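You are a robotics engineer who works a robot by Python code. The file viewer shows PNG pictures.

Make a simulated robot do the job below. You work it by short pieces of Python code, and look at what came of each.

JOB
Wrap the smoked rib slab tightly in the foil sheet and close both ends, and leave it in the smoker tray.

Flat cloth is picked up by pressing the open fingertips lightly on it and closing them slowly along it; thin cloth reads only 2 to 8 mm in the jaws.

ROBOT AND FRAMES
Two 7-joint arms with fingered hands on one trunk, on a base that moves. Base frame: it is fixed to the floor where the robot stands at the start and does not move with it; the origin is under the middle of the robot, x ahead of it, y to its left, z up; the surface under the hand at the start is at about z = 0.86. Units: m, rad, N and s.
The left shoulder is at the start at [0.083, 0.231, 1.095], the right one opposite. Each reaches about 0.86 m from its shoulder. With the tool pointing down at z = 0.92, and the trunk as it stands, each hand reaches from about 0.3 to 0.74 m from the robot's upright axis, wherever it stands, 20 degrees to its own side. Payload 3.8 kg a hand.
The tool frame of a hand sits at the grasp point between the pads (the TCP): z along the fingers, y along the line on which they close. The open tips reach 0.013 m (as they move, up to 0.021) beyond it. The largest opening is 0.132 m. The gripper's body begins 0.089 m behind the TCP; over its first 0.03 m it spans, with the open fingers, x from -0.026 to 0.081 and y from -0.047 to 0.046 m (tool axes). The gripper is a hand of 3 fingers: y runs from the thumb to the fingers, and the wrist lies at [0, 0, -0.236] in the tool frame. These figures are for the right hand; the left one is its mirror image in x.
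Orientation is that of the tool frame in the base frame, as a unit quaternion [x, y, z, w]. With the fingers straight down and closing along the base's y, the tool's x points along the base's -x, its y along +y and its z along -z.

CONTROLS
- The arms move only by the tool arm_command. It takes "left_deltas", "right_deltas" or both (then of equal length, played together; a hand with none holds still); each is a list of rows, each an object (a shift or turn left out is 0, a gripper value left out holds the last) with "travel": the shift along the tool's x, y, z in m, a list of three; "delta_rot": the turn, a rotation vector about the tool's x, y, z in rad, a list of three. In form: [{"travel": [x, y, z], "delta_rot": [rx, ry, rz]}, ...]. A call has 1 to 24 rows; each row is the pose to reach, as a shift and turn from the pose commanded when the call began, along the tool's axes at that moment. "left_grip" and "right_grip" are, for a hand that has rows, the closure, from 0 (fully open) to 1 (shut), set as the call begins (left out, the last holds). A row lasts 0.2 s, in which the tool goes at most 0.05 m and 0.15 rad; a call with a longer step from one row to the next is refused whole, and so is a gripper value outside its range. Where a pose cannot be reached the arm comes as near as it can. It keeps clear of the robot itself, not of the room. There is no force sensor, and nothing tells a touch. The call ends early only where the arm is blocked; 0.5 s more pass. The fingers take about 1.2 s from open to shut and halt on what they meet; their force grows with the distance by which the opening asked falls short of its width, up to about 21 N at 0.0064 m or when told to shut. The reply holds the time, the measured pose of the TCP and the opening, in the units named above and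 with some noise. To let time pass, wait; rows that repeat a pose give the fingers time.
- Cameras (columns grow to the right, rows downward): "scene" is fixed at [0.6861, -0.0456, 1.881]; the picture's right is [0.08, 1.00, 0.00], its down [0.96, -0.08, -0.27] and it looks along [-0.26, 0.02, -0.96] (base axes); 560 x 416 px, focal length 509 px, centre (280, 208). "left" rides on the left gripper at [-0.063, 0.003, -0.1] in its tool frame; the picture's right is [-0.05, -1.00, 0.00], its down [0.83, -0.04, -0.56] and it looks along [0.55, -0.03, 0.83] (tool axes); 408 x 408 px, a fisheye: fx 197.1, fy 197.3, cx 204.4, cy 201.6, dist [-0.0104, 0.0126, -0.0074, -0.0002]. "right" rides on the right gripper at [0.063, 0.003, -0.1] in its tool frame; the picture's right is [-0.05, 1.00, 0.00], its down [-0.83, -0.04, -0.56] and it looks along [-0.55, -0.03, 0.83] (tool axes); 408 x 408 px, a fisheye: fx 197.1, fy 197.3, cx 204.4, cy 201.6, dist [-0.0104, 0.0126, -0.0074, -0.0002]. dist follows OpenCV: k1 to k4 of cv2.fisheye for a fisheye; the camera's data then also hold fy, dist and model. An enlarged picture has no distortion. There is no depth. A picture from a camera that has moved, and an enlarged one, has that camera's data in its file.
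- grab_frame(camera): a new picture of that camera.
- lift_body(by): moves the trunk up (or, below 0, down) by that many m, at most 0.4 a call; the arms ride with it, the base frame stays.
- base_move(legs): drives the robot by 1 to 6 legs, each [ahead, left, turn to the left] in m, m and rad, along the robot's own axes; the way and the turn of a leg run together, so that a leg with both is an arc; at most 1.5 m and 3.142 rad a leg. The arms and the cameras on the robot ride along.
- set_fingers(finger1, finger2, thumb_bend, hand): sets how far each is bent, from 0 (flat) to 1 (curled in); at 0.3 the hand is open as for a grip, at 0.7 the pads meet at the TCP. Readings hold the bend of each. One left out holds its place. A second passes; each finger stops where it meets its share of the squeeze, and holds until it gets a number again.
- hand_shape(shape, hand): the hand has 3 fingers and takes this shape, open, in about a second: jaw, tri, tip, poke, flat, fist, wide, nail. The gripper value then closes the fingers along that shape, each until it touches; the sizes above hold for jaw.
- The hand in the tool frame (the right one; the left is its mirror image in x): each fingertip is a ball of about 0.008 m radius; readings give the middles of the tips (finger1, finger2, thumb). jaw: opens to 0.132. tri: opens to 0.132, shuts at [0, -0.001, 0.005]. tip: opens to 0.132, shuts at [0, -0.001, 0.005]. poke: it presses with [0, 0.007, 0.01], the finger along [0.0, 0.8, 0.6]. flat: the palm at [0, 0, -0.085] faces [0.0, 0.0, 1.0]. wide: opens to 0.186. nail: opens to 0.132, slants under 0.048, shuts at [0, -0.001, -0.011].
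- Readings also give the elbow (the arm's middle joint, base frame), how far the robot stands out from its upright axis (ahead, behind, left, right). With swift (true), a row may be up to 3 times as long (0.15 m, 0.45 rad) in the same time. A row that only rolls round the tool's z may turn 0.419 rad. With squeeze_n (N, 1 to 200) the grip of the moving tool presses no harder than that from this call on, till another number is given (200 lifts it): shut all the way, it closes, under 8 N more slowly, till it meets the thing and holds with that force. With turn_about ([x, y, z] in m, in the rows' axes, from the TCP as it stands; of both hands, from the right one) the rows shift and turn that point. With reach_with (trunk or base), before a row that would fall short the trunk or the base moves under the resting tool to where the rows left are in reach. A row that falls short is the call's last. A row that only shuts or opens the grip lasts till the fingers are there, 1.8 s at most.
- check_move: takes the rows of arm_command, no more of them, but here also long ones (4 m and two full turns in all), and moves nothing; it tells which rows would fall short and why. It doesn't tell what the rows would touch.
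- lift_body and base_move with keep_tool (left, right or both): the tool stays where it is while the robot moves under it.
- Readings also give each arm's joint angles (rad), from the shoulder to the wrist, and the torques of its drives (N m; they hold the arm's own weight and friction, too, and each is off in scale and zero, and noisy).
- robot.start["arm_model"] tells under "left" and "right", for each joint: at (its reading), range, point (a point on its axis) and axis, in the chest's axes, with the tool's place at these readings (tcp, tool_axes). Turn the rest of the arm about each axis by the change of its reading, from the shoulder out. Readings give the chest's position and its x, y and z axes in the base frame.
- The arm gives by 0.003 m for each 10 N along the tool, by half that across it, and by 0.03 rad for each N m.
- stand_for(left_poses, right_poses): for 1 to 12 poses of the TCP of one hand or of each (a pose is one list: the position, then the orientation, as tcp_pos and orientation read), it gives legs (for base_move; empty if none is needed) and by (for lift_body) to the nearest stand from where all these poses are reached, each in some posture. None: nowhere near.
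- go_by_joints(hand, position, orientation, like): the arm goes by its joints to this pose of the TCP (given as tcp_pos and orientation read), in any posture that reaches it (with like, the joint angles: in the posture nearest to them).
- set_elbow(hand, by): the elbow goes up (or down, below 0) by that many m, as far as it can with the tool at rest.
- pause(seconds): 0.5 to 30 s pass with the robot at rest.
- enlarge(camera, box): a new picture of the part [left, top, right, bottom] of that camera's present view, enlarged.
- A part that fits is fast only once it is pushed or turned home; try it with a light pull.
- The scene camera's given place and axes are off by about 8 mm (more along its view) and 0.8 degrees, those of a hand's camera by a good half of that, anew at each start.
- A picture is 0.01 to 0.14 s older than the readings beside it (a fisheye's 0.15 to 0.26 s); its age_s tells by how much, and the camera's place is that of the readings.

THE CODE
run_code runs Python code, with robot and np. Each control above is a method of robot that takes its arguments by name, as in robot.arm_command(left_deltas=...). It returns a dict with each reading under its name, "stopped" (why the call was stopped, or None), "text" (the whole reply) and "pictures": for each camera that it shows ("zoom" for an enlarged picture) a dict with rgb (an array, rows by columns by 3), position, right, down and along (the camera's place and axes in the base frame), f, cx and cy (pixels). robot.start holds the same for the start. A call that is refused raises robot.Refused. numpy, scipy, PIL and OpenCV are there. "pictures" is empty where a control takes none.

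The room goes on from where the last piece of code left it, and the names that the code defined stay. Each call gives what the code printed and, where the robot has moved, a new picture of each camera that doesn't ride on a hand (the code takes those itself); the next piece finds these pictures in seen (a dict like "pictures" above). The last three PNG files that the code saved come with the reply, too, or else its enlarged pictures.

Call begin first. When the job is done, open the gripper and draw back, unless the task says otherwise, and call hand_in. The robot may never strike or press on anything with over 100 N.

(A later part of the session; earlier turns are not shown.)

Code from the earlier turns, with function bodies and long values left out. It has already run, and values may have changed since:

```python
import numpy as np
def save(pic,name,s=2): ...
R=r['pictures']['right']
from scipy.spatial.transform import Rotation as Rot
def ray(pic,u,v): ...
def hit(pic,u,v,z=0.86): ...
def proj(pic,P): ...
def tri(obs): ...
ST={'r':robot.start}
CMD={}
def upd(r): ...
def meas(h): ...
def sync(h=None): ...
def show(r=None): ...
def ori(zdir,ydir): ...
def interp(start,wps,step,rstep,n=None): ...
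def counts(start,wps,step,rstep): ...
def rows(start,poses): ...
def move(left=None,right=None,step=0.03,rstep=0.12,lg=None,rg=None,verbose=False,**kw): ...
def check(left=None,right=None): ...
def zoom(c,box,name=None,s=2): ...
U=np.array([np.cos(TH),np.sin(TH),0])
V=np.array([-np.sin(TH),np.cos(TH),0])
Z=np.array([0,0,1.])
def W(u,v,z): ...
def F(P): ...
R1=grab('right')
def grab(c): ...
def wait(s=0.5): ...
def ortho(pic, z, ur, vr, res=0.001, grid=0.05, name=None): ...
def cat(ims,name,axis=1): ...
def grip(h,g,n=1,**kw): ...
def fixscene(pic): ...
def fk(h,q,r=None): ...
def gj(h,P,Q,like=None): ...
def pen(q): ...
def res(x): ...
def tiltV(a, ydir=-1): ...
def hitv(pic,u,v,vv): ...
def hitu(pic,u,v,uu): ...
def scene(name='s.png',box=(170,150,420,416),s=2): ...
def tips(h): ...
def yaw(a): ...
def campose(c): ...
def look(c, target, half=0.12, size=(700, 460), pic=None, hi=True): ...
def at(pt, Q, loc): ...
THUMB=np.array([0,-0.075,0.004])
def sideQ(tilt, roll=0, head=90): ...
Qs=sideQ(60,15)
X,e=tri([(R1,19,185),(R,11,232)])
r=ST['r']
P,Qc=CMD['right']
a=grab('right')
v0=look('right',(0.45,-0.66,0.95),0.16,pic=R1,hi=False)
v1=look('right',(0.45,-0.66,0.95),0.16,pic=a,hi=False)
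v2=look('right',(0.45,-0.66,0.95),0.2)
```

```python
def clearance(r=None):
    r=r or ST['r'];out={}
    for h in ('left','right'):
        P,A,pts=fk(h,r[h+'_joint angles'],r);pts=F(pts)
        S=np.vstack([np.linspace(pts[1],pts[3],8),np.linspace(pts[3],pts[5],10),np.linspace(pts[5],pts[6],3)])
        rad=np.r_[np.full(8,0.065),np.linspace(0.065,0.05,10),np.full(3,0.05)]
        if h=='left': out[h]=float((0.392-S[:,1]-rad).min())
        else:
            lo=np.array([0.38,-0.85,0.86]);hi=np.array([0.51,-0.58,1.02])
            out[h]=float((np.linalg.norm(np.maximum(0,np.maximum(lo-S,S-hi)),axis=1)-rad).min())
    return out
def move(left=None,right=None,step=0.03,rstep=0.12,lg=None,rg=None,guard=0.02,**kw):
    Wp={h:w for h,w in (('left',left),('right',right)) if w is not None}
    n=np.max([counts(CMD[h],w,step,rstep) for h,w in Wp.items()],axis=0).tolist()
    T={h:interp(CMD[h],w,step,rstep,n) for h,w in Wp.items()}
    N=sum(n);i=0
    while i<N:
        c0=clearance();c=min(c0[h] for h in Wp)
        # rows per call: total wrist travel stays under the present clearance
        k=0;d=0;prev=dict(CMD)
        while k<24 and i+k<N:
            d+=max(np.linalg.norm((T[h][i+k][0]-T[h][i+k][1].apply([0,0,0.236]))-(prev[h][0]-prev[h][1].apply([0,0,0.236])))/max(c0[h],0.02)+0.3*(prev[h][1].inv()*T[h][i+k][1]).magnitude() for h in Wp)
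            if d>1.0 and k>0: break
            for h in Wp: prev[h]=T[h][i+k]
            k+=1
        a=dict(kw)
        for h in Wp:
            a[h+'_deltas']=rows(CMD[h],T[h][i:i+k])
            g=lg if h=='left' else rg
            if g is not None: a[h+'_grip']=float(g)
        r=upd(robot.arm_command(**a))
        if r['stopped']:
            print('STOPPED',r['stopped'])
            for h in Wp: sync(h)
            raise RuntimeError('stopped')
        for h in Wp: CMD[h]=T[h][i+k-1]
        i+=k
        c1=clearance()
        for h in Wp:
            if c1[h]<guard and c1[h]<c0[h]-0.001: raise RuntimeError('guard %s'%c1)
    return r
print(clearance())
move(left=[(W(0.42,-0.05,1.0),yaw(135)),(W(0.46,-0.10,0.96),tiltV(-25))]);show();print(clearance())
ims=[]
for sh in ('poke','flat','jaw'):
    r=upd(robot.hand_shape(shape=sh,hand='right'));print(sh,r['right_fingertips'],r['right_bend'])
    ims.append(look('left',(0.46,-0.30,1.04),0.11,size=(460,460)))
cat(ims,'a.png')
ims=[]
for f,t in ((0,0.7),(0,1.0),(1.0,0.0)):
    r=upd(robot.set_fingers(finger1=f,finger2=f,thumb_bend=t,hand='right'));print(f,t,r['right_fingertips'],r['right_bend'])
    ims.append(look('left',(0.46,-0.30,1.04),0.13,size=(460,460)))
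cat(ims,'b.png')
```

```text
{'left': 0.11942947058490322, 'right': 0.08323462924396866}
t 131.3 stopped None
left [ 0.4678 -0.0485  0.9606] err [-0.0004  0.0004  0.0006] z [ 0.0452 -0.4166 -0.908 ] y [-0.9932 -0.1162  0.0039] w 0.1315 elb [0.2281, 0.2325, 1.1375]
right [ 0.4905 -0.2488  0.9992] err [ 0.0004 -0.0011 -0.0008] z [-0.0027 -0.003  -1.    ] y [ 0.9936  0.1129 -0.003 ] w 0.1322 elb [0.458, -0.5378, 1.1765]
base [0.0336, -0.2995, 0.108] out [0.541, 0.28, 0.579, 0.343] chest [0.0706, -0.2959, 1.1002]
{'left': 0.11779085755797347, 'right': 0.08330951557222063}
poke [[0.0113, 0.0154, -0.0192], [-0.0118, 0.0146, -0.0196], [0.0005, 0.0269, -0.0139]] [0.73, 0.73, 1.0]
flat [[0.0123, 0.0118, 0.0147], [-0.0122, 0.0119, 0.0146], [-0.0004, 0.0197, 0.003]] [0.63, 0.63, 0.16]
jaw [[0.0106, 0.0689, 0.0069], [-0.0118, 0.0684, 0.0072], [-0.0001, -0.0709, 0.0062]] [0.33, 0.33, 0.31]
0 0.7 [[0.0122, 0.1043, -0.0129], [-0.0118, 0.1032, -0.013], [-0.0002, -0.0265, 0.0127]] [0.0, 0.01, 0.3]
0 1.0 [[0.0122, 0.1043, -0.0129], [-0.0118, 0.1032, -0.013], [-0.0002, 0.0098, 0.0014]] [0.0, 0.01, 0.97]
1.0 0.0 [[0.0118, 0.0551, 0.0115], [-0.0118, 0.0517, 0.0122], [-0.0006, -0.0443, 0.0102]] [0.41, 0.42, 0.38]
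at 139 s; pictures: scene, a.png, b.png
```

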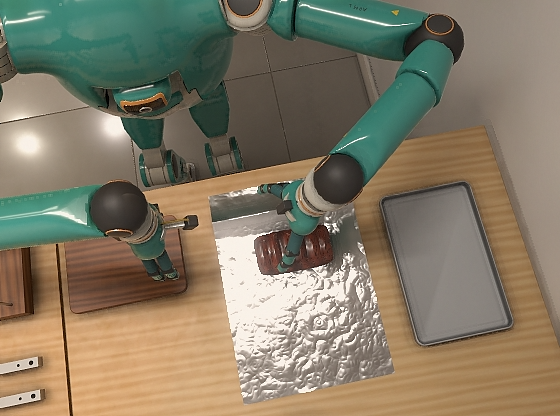

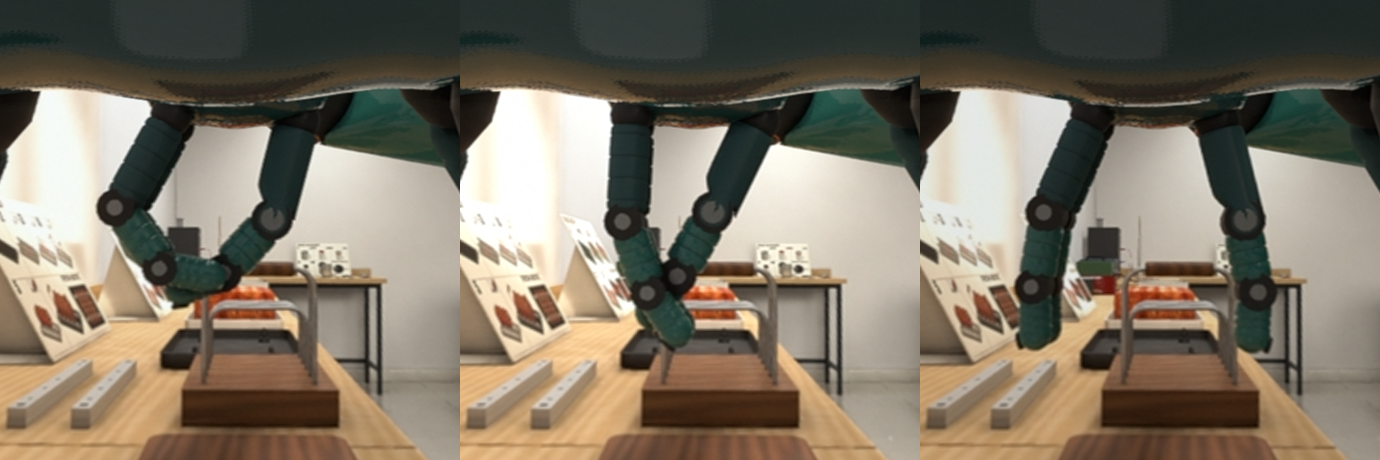

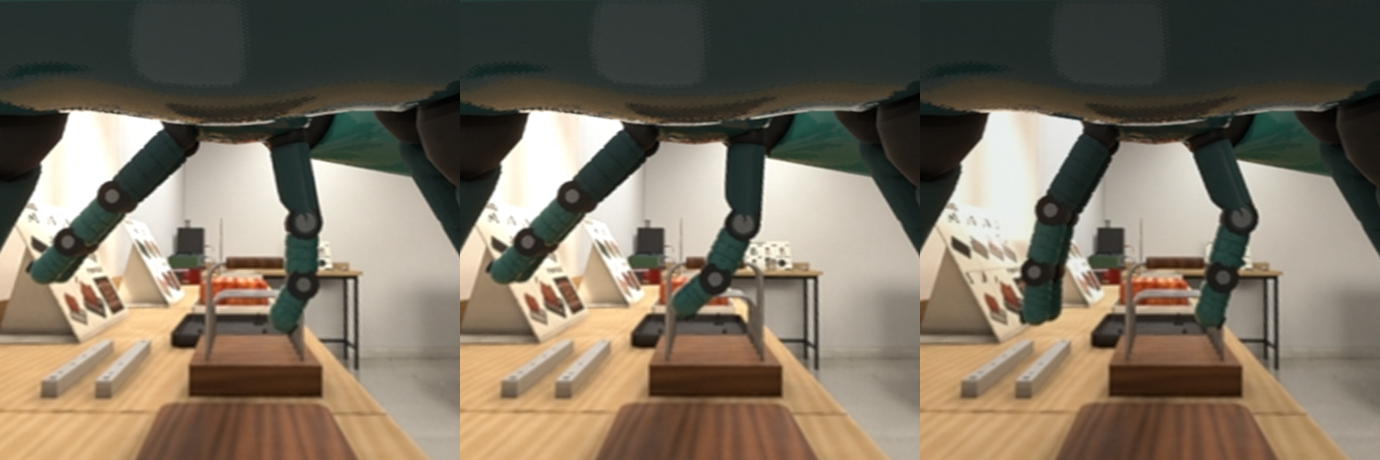

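```python
def fingers(h,f,t,n=2):
    for i in range(n): r=upd(robot.set_fingers(finger1=f,finger2=f,thumb_bend=t,hand=h))
    return r
r=fingers('right',0.0,0.7,3);print(r['right_fingertips'],r['right_bend'])
save(look('left',(0.46,-0.30,1.04),0.13,size=(460,460)),'b.png',1)
def hookQ(tilt,head): # closing dir y points to heading; tool z tilted toward that heading
    t=np.radians(tilt);h=np.radians(head);d=U*np.cos(h)+V*np.sin(h)
    return ori(-Z*np.cos(t)+d*np.sin(t),d)
move(left=[(W(0.42,-0.04,0.98),yaw(135)),(W(0.345,-0.035,0.92),yaw(95))],lg=0.25)
move(right=[(W(0.46,-0.30,1.0),yaw(-90)),(W(0.46,-0.30,1.0),yaw(180)),(W(0.44,-0.28,1.0),yaw(90))]);show();print(clearance(),ST['r']['right_joint angles'])
```

```text
[[0.012, 0.1044, -0.0131], [-0.0124, 0.103, -0.0122], [0.0007, -0.0051, 0.0007]] [0.0, 0.0, 0.72]
t 154.8 stopped None
left [0.3462 0.003  0.9208] err [-0.0006 -0.0001  0.0008] z [ 0.0016  0.0042 -1.    ] y [-0.2009  0.9796  0.0038] w 0.0983 elb [0.1771, 0.2502, 1.1621]
right [ 0.4691 -0.2289  0.9989] err [ 0.001   0.0011 -0.0011] z [-0.004  -0.0002 -1.    ] y [-0.1119  0.9937  0.0002] w 0.0952 elb [0.424, -0.5226, 1.2688]
base [0.0336, -0.2995, 0.108] out [0.481, 0.28, 0.597, 0.323] chest [0.0705, -0.2955, 1.0987]
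{'left': 0.09824653125826563, 'right': 0.16498194109986294} [2.456, 0.726, -1.609, 1.688, -1.066, 1.407, 2.962]
at 155 s; pictures: scene, b.png
```

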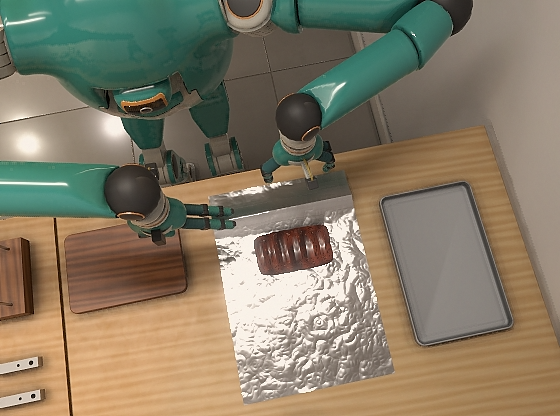

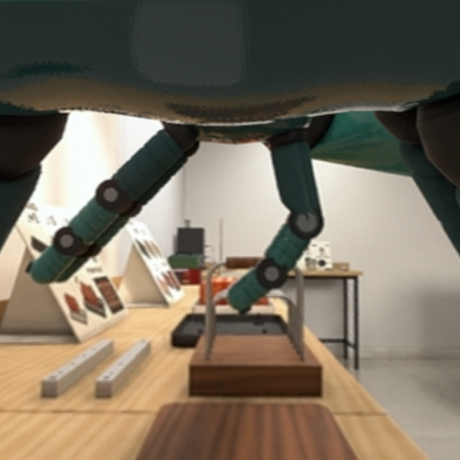

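```python
HK=np.array([0.0005,-0.0051,0.001])
Qh=hookQ(28,95)
print(check(right=[at(HK,Qh,(0.407,-0.24,0.93)),at(HK,Qh,(0.407,-0.24,0.871)),at(HK,Qh,(0.407,-0.19,0.871))]))
Q=yaw(95)
move(left=[(W(0.344,-0.035,0.879),Q)],step=0.01)
move(left=[(W(0.344,-0.035,0.8705),Q)],step=0.003)
r=move(left=[(W(0.361,-0.035,0.8705),Q)],step=0.003);print(tips('left'))
move(right=[at(HK,Qh,(0.407,-0.24,0.95)),at(HK,Qh,(0.407,-0.24,0.885))],step=0.02);show();print(clearance(),ST['r']['right_joint angles'],tips('right'))
cat([grab('right'),grab('left')],'a.png');scene()
```

```text
every row is in reach
right fingertips at the last pose, as now bent (base frame): [[0.398, -0.059, 0.933], [0.421, -0.055, 0.933], [0.427, -0.145, 0.87]]
[[ 0.3659  0.0213  0.8688]
 [ 0.342   0.0205  0.8687]
 [ 0.3642 -0.0954  0.8684]]
t 161.3 stopped None
left [0.363  0.005  0.8732] err [0.0003 0.0002 0.0027] z [ 0.0032  0.0084 -1.    ] y [-0.201   0.9796  0.0076] w 0.0989 elb [0.1944, 0.2487, 1.1423]
right [ 0.4312 -0.191   0.8872] err [ 0.0006 -0.0012 -0.0011] z [-0.0992  0.4582 -0.8833] y [-0.1681  0.8672  0.4688] w 0.0952 elb [0.4505, -0.584, 1.179]
base [0.0336, -0.2995, 0.108] out [0.466, 0.28, 0.594, 0.394] chest [0.0695, -0.2958, 1.1033]
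{'left': 0.10122962434353697, 'right': 0.07991306114046964} [2.101, 0.853, -1.618, 1.993, -1.368, 0.787, 2.991] [[ 0.3888 -0.1524  0.9478]
 [ 0.4129 -0.1507  0.9471]
 [ 0.4073 -0.2414  0.8842]]
at 161 s; pictures: scene, a.png, s.png
```

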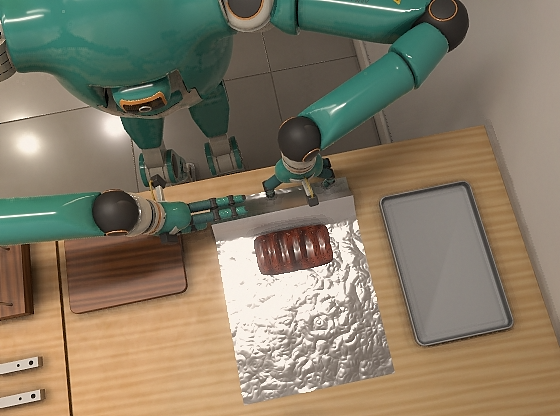

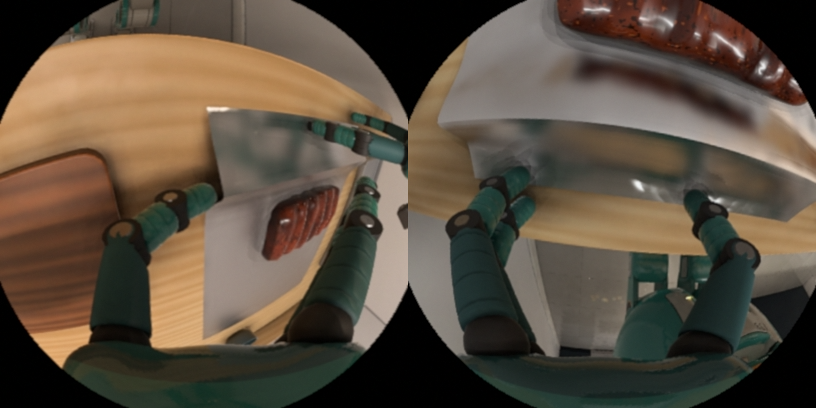

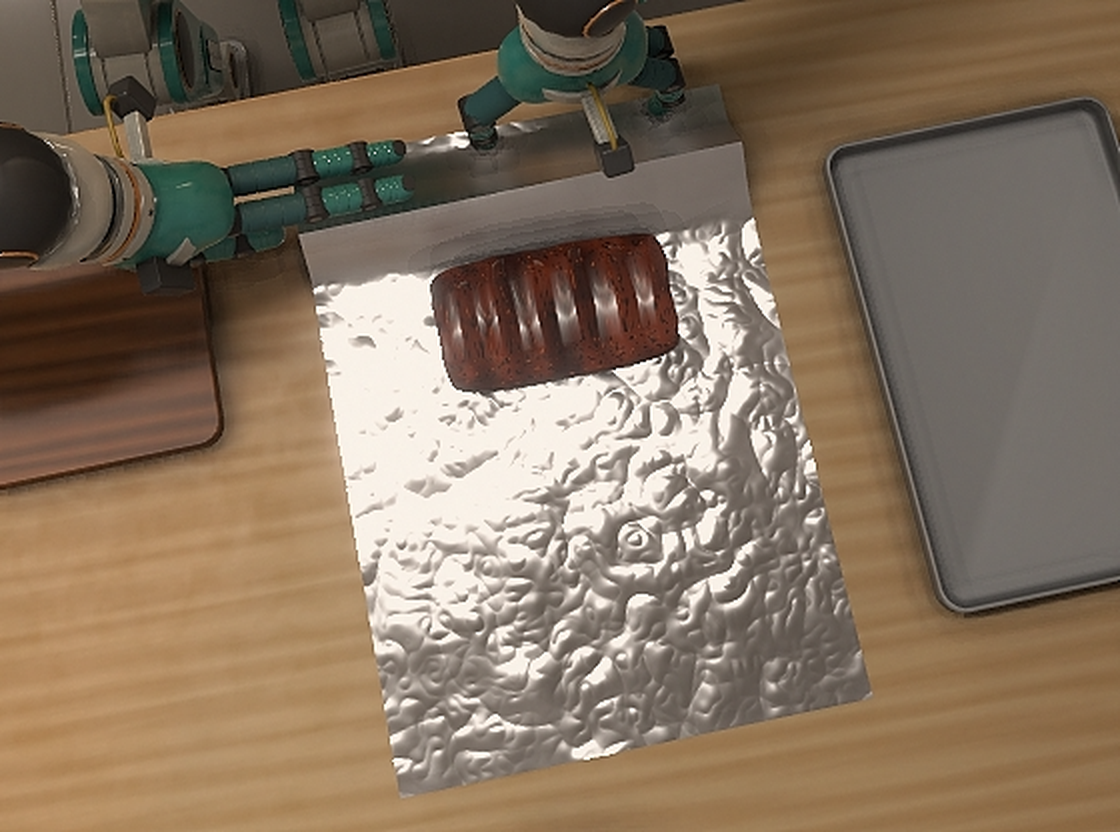

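```python
move(right=[at(HK,Qh,(0.407,-0.232,0.871)),at(HK,Qh,(0.407,-0.198,0.871))],step=0.005)
a=grab('right')
move(left=[(W(0.355,-0.035,0.90),Q),(W(0.34,-0.02,0.96),Q)],step=0.015)
move(right=[at(HK,Qh,(0.41,-0.185,0.882))],step=0.005);print(tips('right'),clearance())
cat([a,grab('right'),grab('left')],'a.png');scene()
```

```text
[[ 0.3923 -0.0967  0.944 ]
 [ 0.4165 -0.0951  0.9433]
 [ 0.4112 -0.1859  0.8817]] {'left': 0.0929586952599831, 'right': 0.11703893251512823}
at 167 s; pictures: scene, a.png, s.png
```

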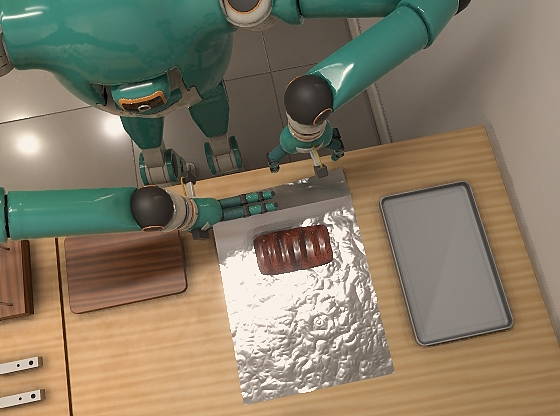

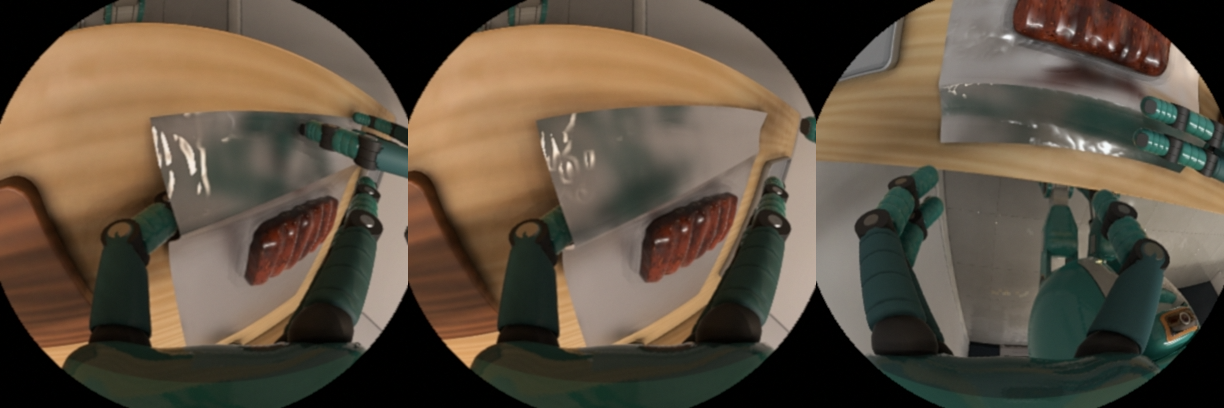

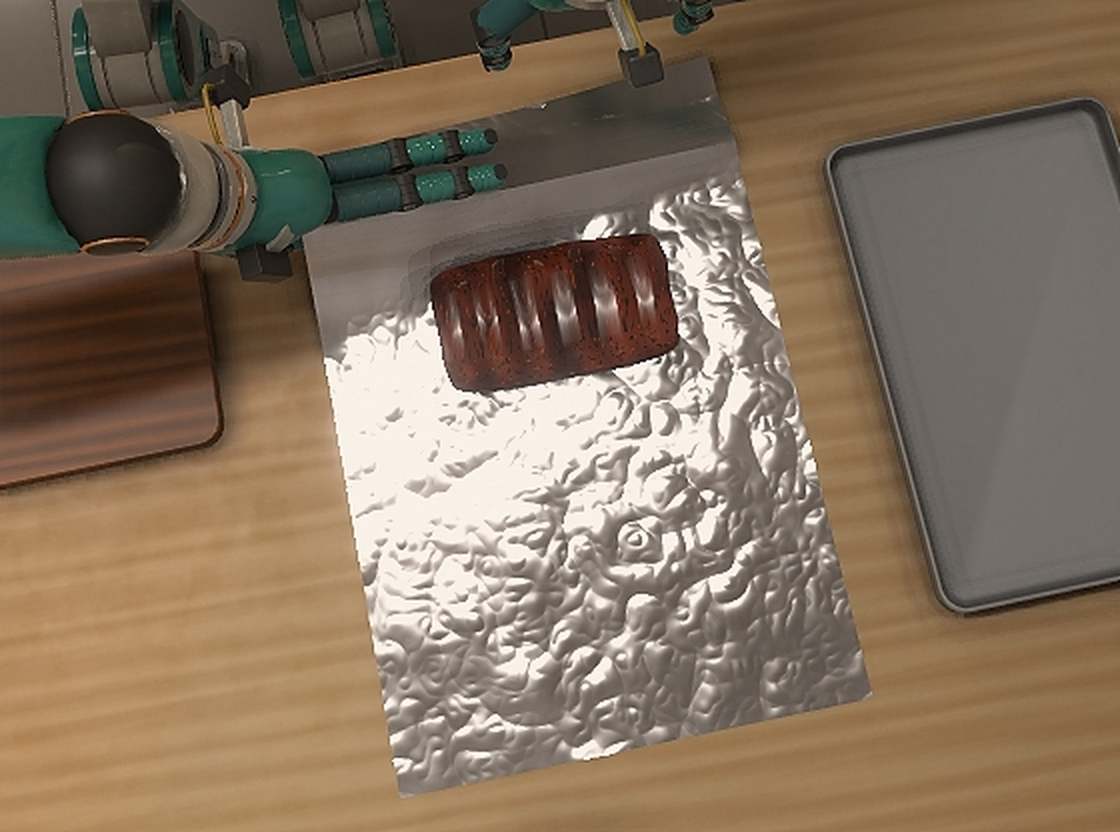

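```python
move(left=[(W(0.37,0.04,0.98),yaw(135)),(W(0.37,0.09,0.93),yaw(180))],lg=0.0);print(clearance())
v0=look('left',(0.40,-0.1,0.89),0.15)
move(right=[at(HK,Qh,(0.395,-0.18,0.895)),at(HK,Qh,(0.39,-0.175,0.915))],step=0.005);print(tips('right'),clearance())
v1=look('left',(0.40,-0.1,0.89),0.15)
cat([v0,v1],'a.png');save(grab('right'),'b.png');scene()
```

```text
{'left': 0.08764635659534101, 'right': 0.11703511163448255}
[[ 0.3728 -0.0877  0.9767]
 [ 0.3969 -0.0861  0.976 ]
 [ 0.3917 -0.1768  0.9143]] {'left': 0.08734703955332201, 'right': 0.17155824687425758}
at 174 s; pictures: scene, a.png, b.png, s.png
```

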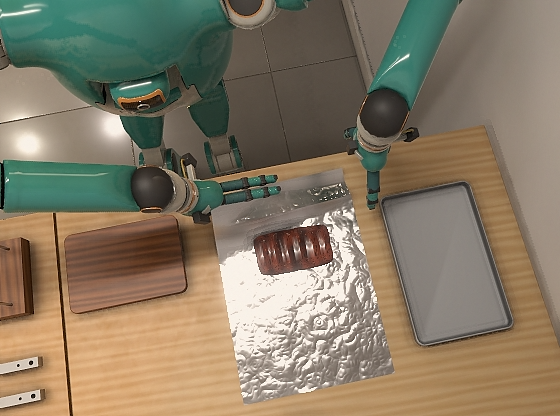

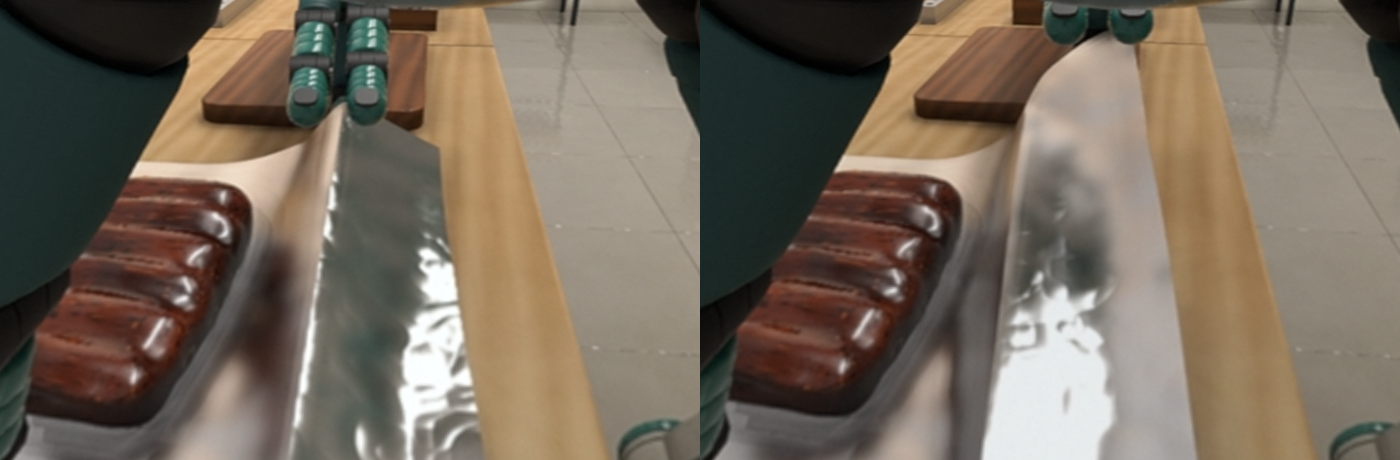

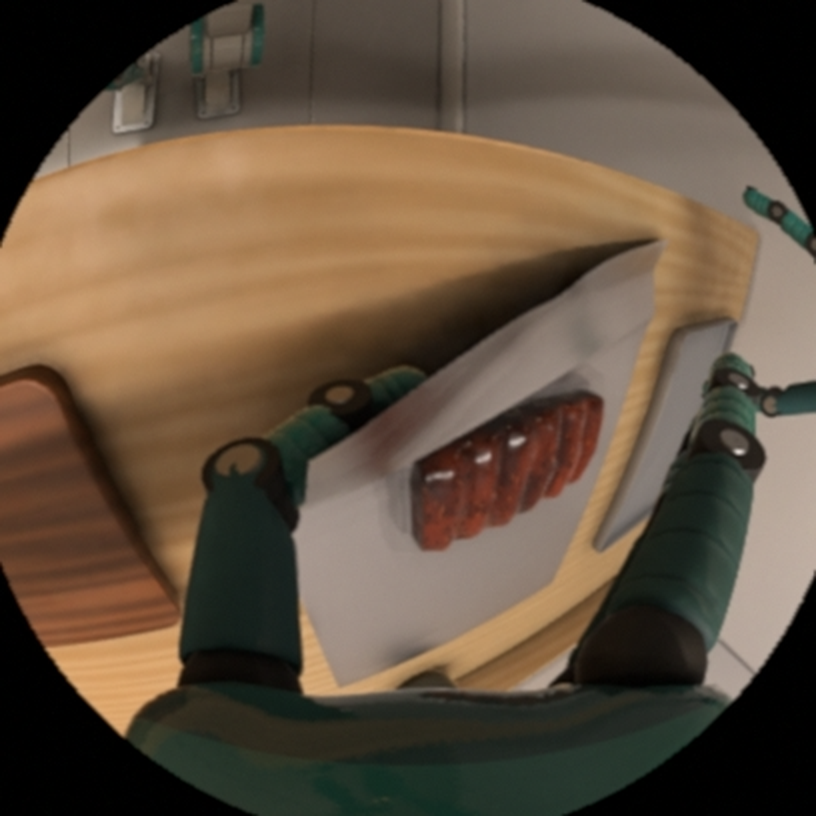

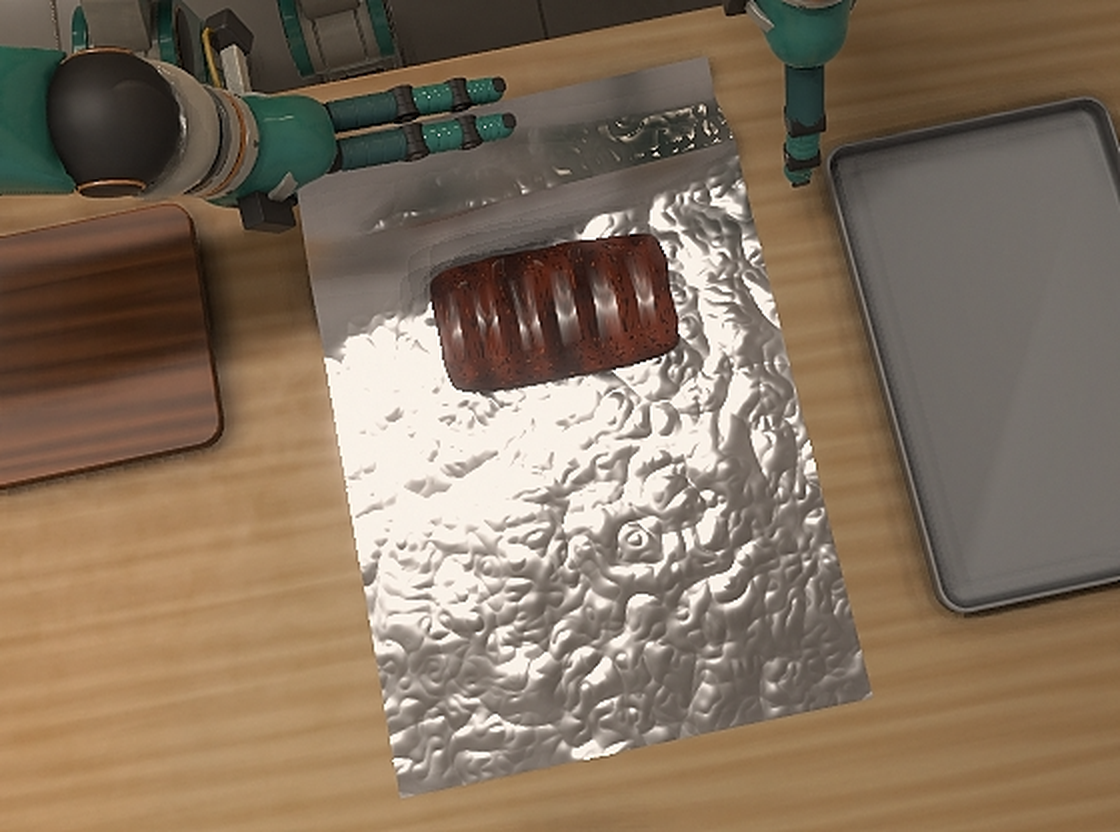

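```python
def lean(Q,a): # rotate about V so that the hand's top goes toward -U by a deg
    return Rot.from_rotvec(-V*np.radians(a))*Q
Qh2=lean(hookQ(28,105),20);print(F(Qh2.as_matrix().T))
print(check(right=[at(HK,Qh2,(0.41,-0.17,0.905)),at(HK,Qh2,(0.43,-0.07,0.89))]))
move(right=[at(HK,Qh2,(0.412,-0.17,0.905))],step=0.005,rstep=0.06);print(tips('right'),clearance())
v0=look('left',(0.40,-0.1,0.89),0.15)
move(right=[at(HK,Qh2,(0.425,-0.13,0.893))],step=0.007);print(tips('right'),clearance())
v1=look('left',(0.40,-0.1,0.89),0.15)
cat([v0,v1],'a.png');save(grab('right'),'b.png');scene()
```

```text
[[-0.9077 -0.2588 -0.3304]
 [-0.3753  0.8529  0.363 ]
 [ 0.1878  0.4535 -0.8713]]
every row is in reach
right fingertips at the last pose, as now bent (base frame): [[0.373, 0.054, 0.936], [0.394, 0.063, 0.944], [0.436, -0.024, 0.889]]
[[ 0.3591 -0.0865  0.952 ]
 [ 0.3814 -0.0806  0.9595]
 [ 0.413  -0.1709  0.9055]] {'left': 0.08711144931695969, 'right': 0.24731790172719847}
[[ 0.3718 -0.046   0.9393]
 [ 0.3941 -0.0402  0.9468]
 [ 0.4255 -0.1305  0.8928]] {'left': 0.08650876689675388, 'right': 0.23882102345262768}
at 178 s; pictures: scene, a.png, b.png, s.png
```

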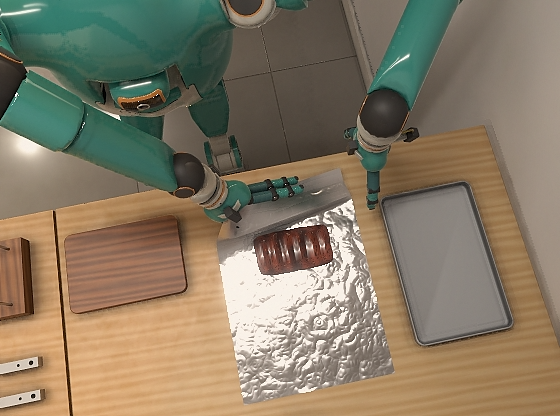

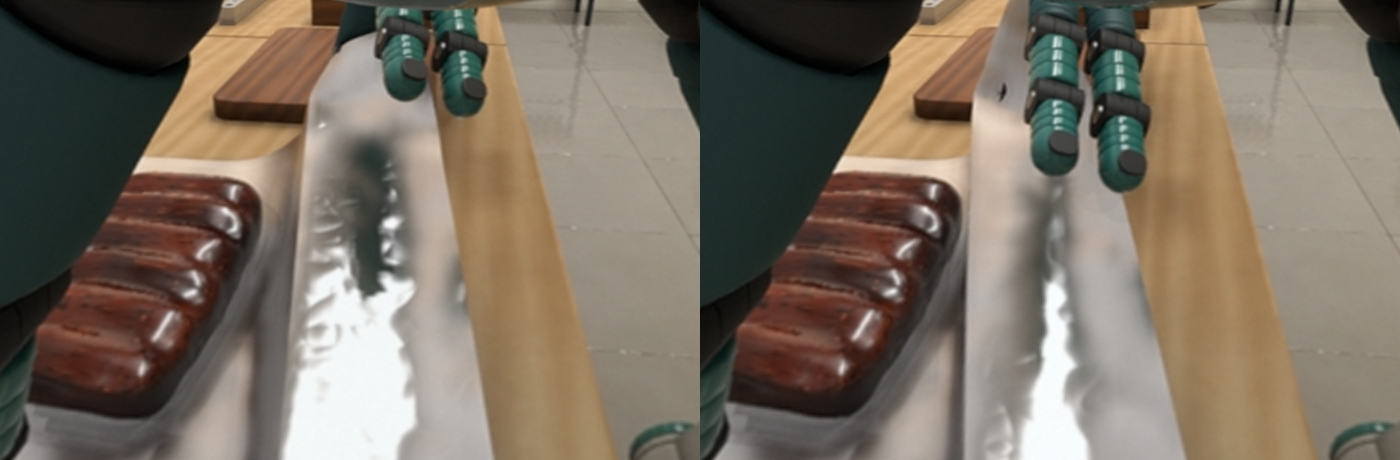

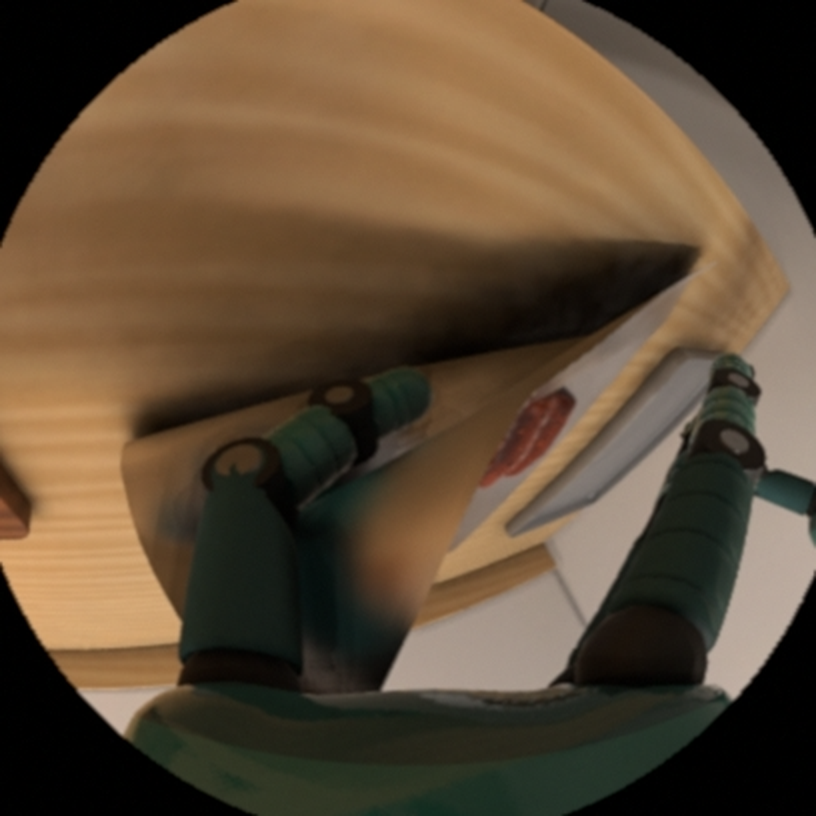

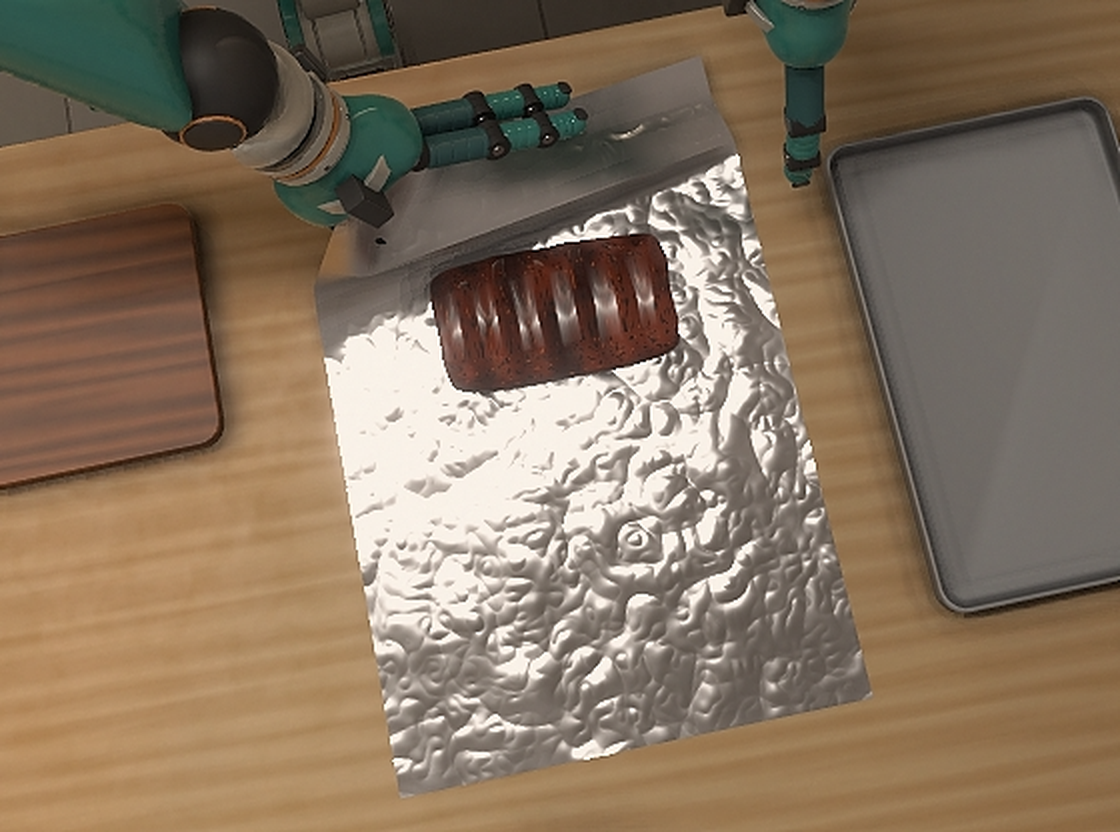

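```python
Qh3=lean(hookQ(25,128),18);print(F(Qh3.as_matrix().T))
print(check(right=[at(HK,Qh3,(0.42,-0.12,0.893)),at(HK,Qh3,(0.42,-0.04,0.89))]))
move(right=[at(HK,Qh3,(0.418,-0.12,0.893))],step=0.005,rstep=0.06);print(tips('right'),clearance())
v0=look('left',(0.40,-0.1,0.89),0.15)
move(right=[at(HK,Qh3,(0.418,-0.05,0.893))],step=0.007);print(tips('right'),clearance())
v1=look('left',(0.40,-0.1,0.89),0.15)
cat([v0,v1],'a.png');save(grab('right'),'b.png');scene()
```

```text
[[-0.7494 -0.6157 -0.2435]
 [-0.6613  0.7142  0.2295]
 [ 0.0326  0.333  -0.9424]]
every row is in reach
right fingertips at the last pose, as now bent (base frame): [[0.335, 0.062, 0.924], [0.351, 0.079, 0.93], [0.423, 0.005, 0.889]]
[[ 0.3373 -0.055   0.927 ]
 [ 0.3559 -0.0404  0.9324]
 [ 0.4186 -0.1213  0.8927]] {'left': 0.0861988621625174, 'right': 0.1993362798522882}
[[ 0.3372  0.0157  0.9276]
 [ 0.3557  0.0304  0.933 ]
 [ 0.4185 -0.0506  0.8933]] {'left': 0.08641971810370633, 'right': 0.20388064968843067}
at 183 s; pictures: scene, a.png, b.png, s.png
```

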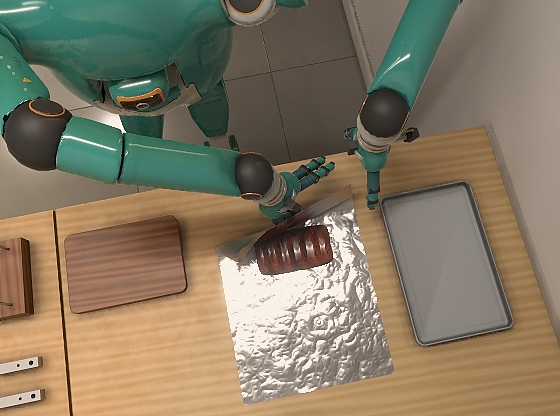

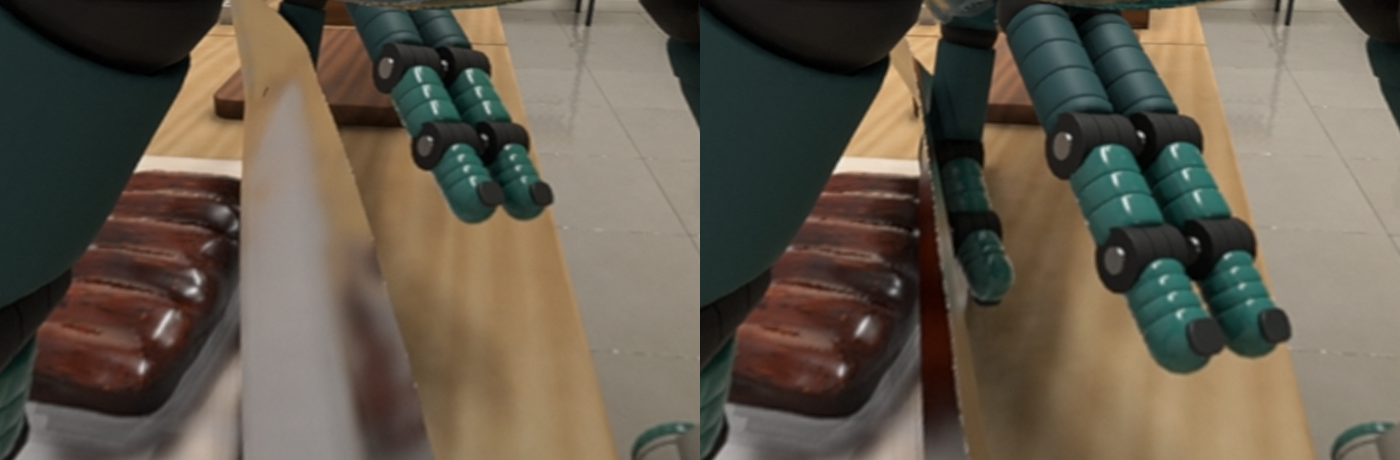

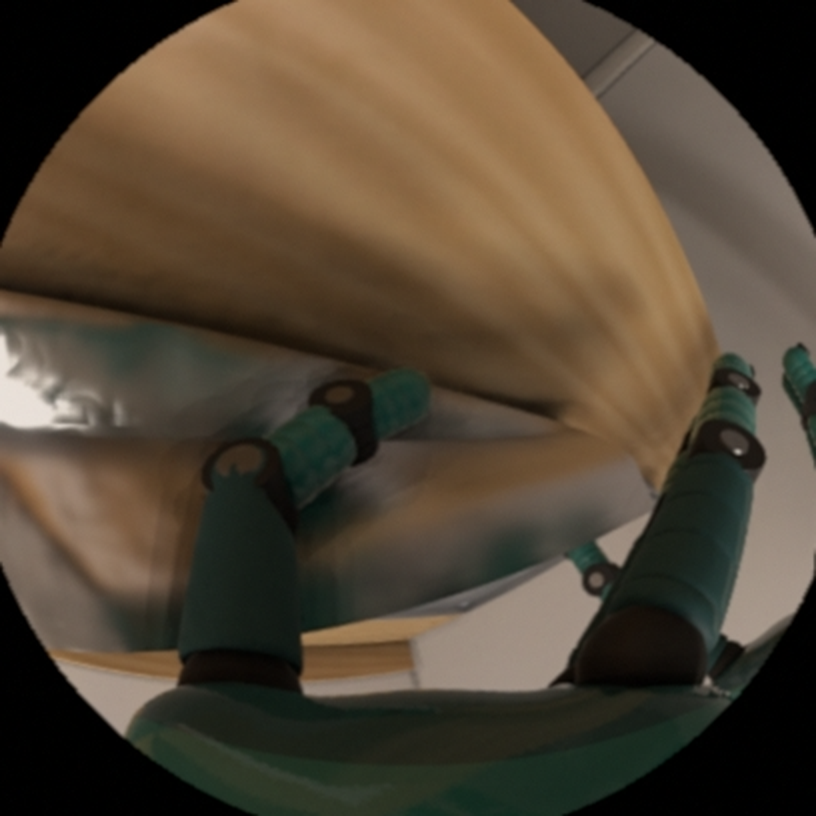

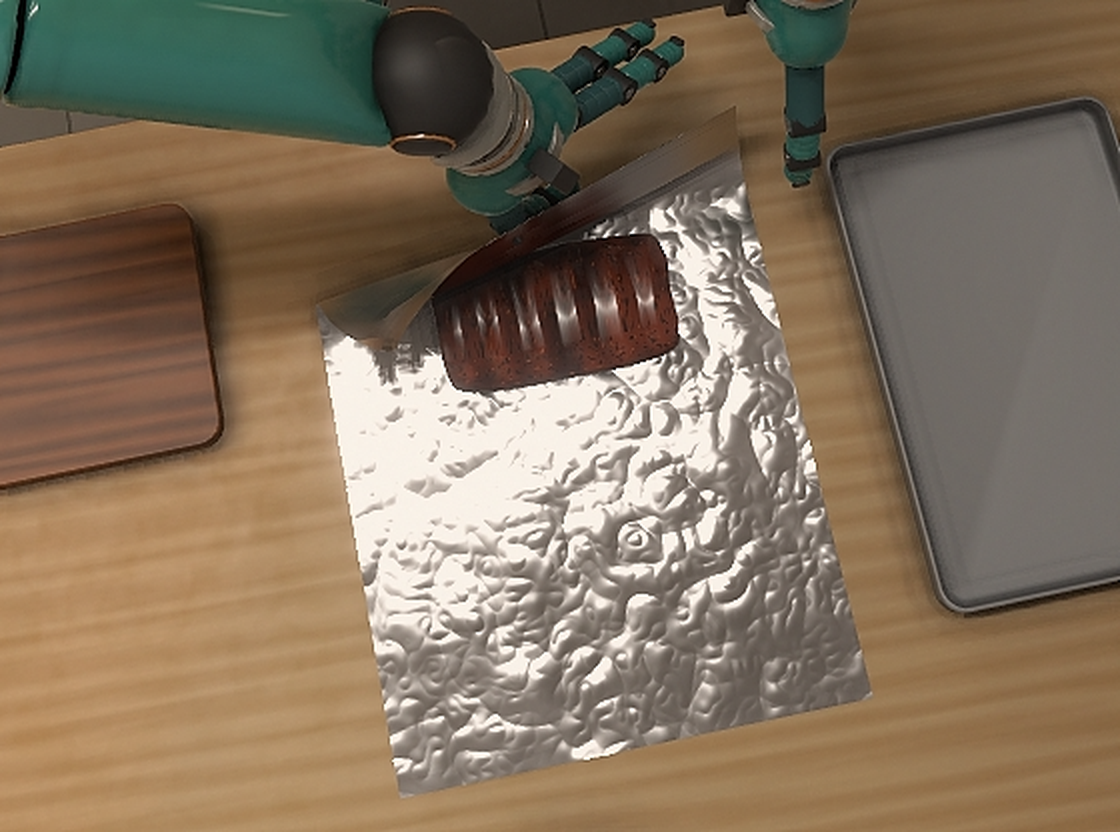

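```python
move(left=[(W(0.45,0.11,0.95),yaw(180))]);print(clearance())
move(right=[at(HK,yaw(128),(0.412,-0.06,0.882))],step=0.005,rstep=0.06)
move(right=[at(HK,yaw(105),(0.418,-0.072,0.882))],step=0.005,rstep=0.06);print(tips('right'),ST['r']['right_joint angles'])
v0=look('left',(0.45,-0.05,0.89),0.12)
r=grip('right',0.12,8);print(tips('right'),r['right_shape'])
move(right=[(W(0.42,-0.069,0.885),yaw(96))],step=0.005,rstep=0.06);print(tips('right'),ST['r']['right_joint angles'])
v1=look('left',(0.45,-0.05,0.89),0.12)
cat([v0,v1],'a.png');save(grab('right'),'b.png');scene()
```

```text
{'left': 0.08991534764785478, 'right': 0.20360670485847648}
[[ 0.3796  0.0313  0.8933]
 [ 0.4031  0.0371  0.8929]
 [ 0.4193 -0.0708  0.8804]] [2.449, -0.101, -1.979, 0.925, -0.721, 1.164, 2.552]
[[ 0.3895 -0.0058  0.8742]
 [ 0.4126 -0.0002  0.8749]
 [ 0.4363 -0.132   0.8763]] jaw
[[ 0.4032 -0.0061  0.8777]
 [ 0.4269 -0.0043  0.8783]
 [ 0.429  -0.1381  0.8798]] [2.461, -0.096, -2.002, 0.93, -0.691, 1.155, 2.691]
at 192 s; pictures: scene, a.png, b.png, s.png
```

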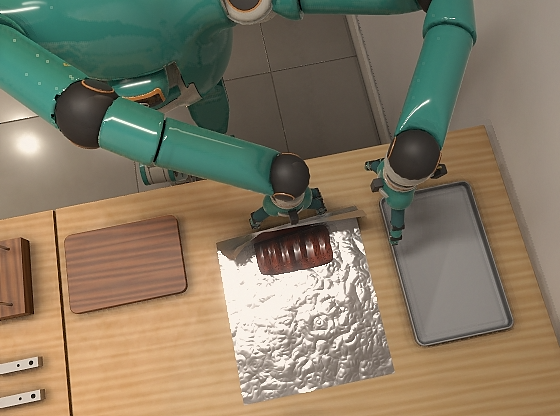

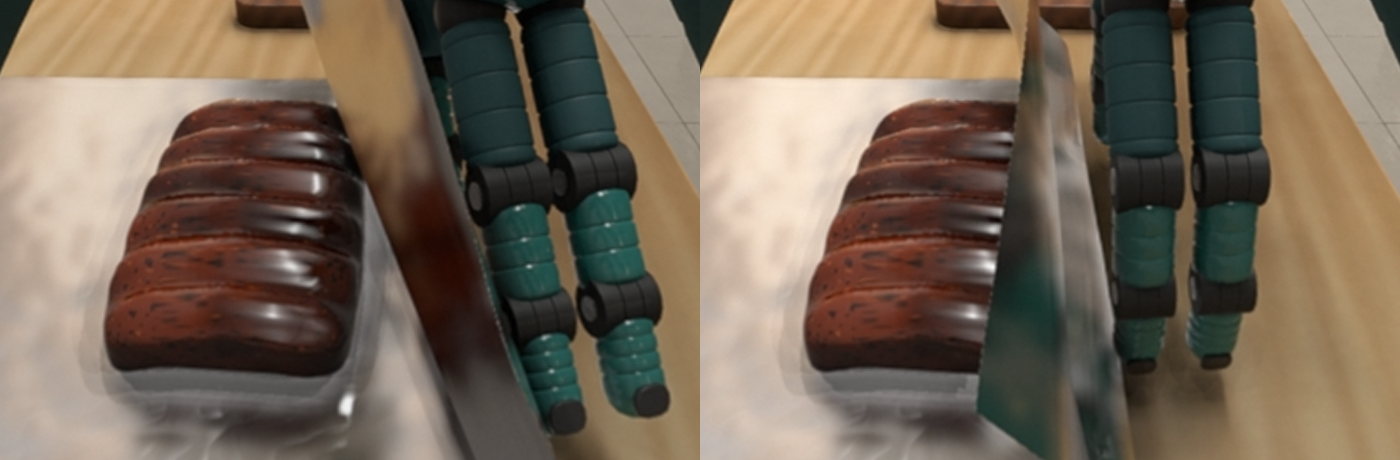

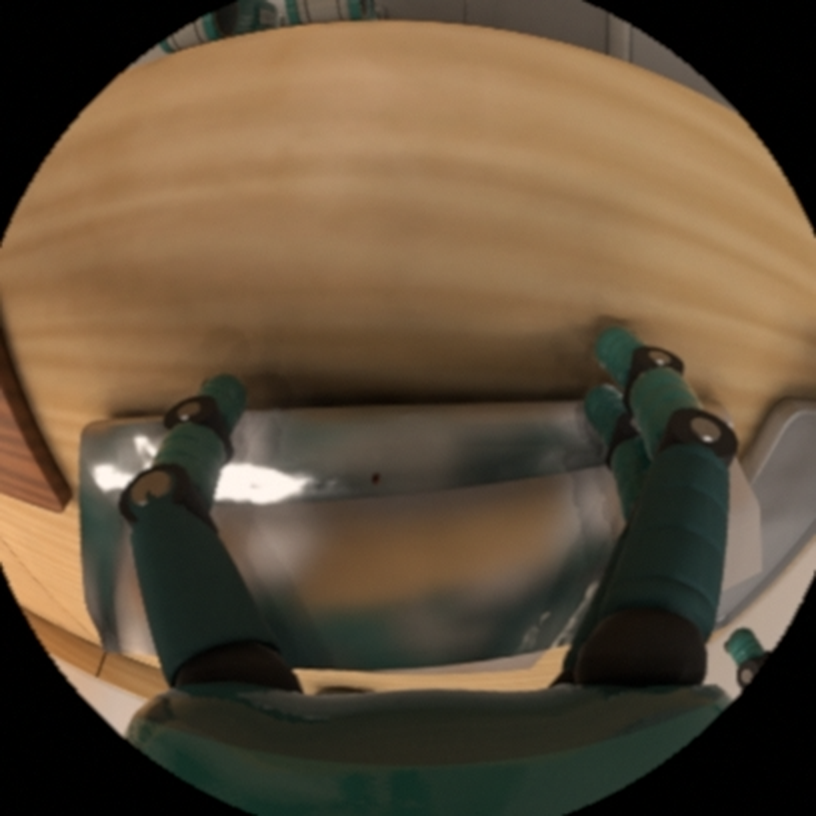

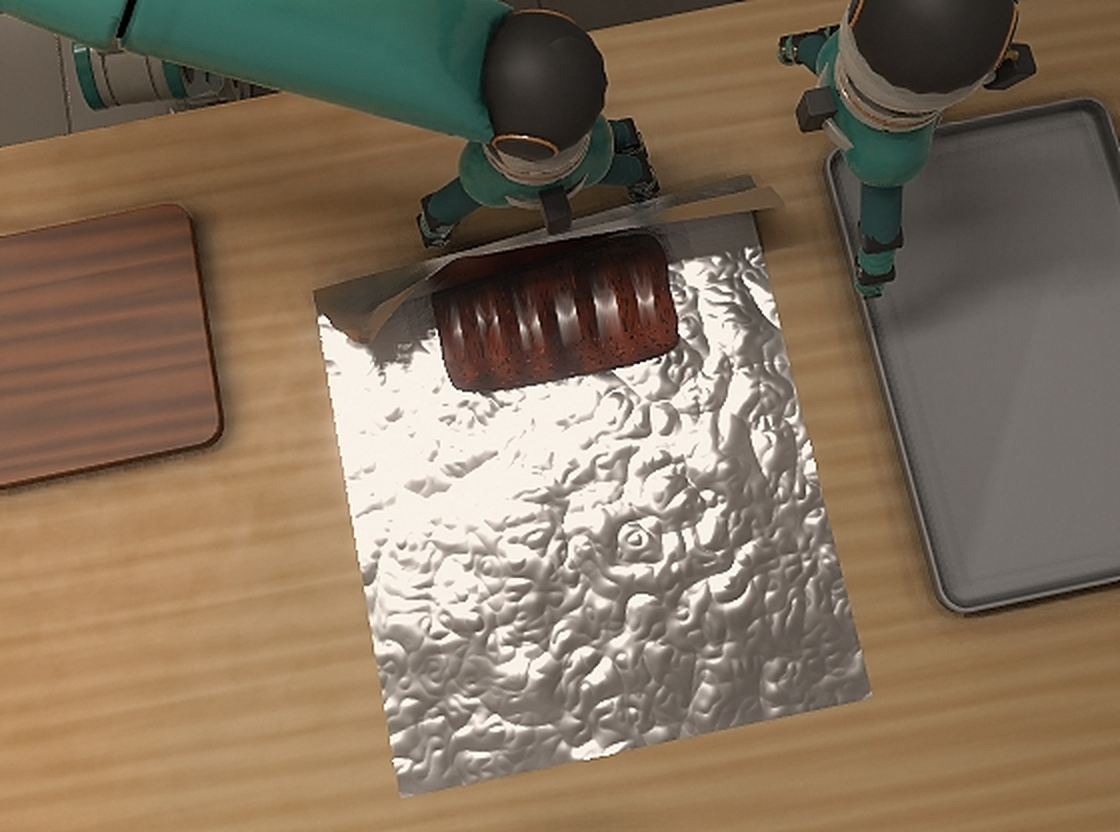

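```python
Q=yaw(95)
move(right=[(W(0.428,-0.069,0.885),Q),(W(0.429,-0.069,0.897),Q),(W(0.437,-0.069,0.908),Q),(W(0.452,-0.069,0.912),Q)],step=0.004);print(tips('right'))
v0=look('left',(0.47,-0.05,0.89),0.12)
r=move(right=[(W(0.485,-0.069,0.912),Q)],step=0.004);print(tips('right'),r['right_joint torques'])
v1=look('left',(0.47,-0.05,0.89),0.12)
cat([v0,v1],'a.png');save(grab('right'),'b.png');scene()
```

```text
[[ 0.4356 -0.0055  0.9042]
 [ 0.4593 -0.0041  0.9049]
 [ 0.459  -0.138   0.906 ]]
[[ 0.4685 -0.0045  0.9043]
 [ 0.4923 -0.0032  0.9048]
 [ 0.492  -0.137   0.9063]] [15.54, 11.2, 1.58, -3.71, -0.09, 0.07, -0.11]
at 198 s; pictures: scene, a.png, b.png, s.png
```

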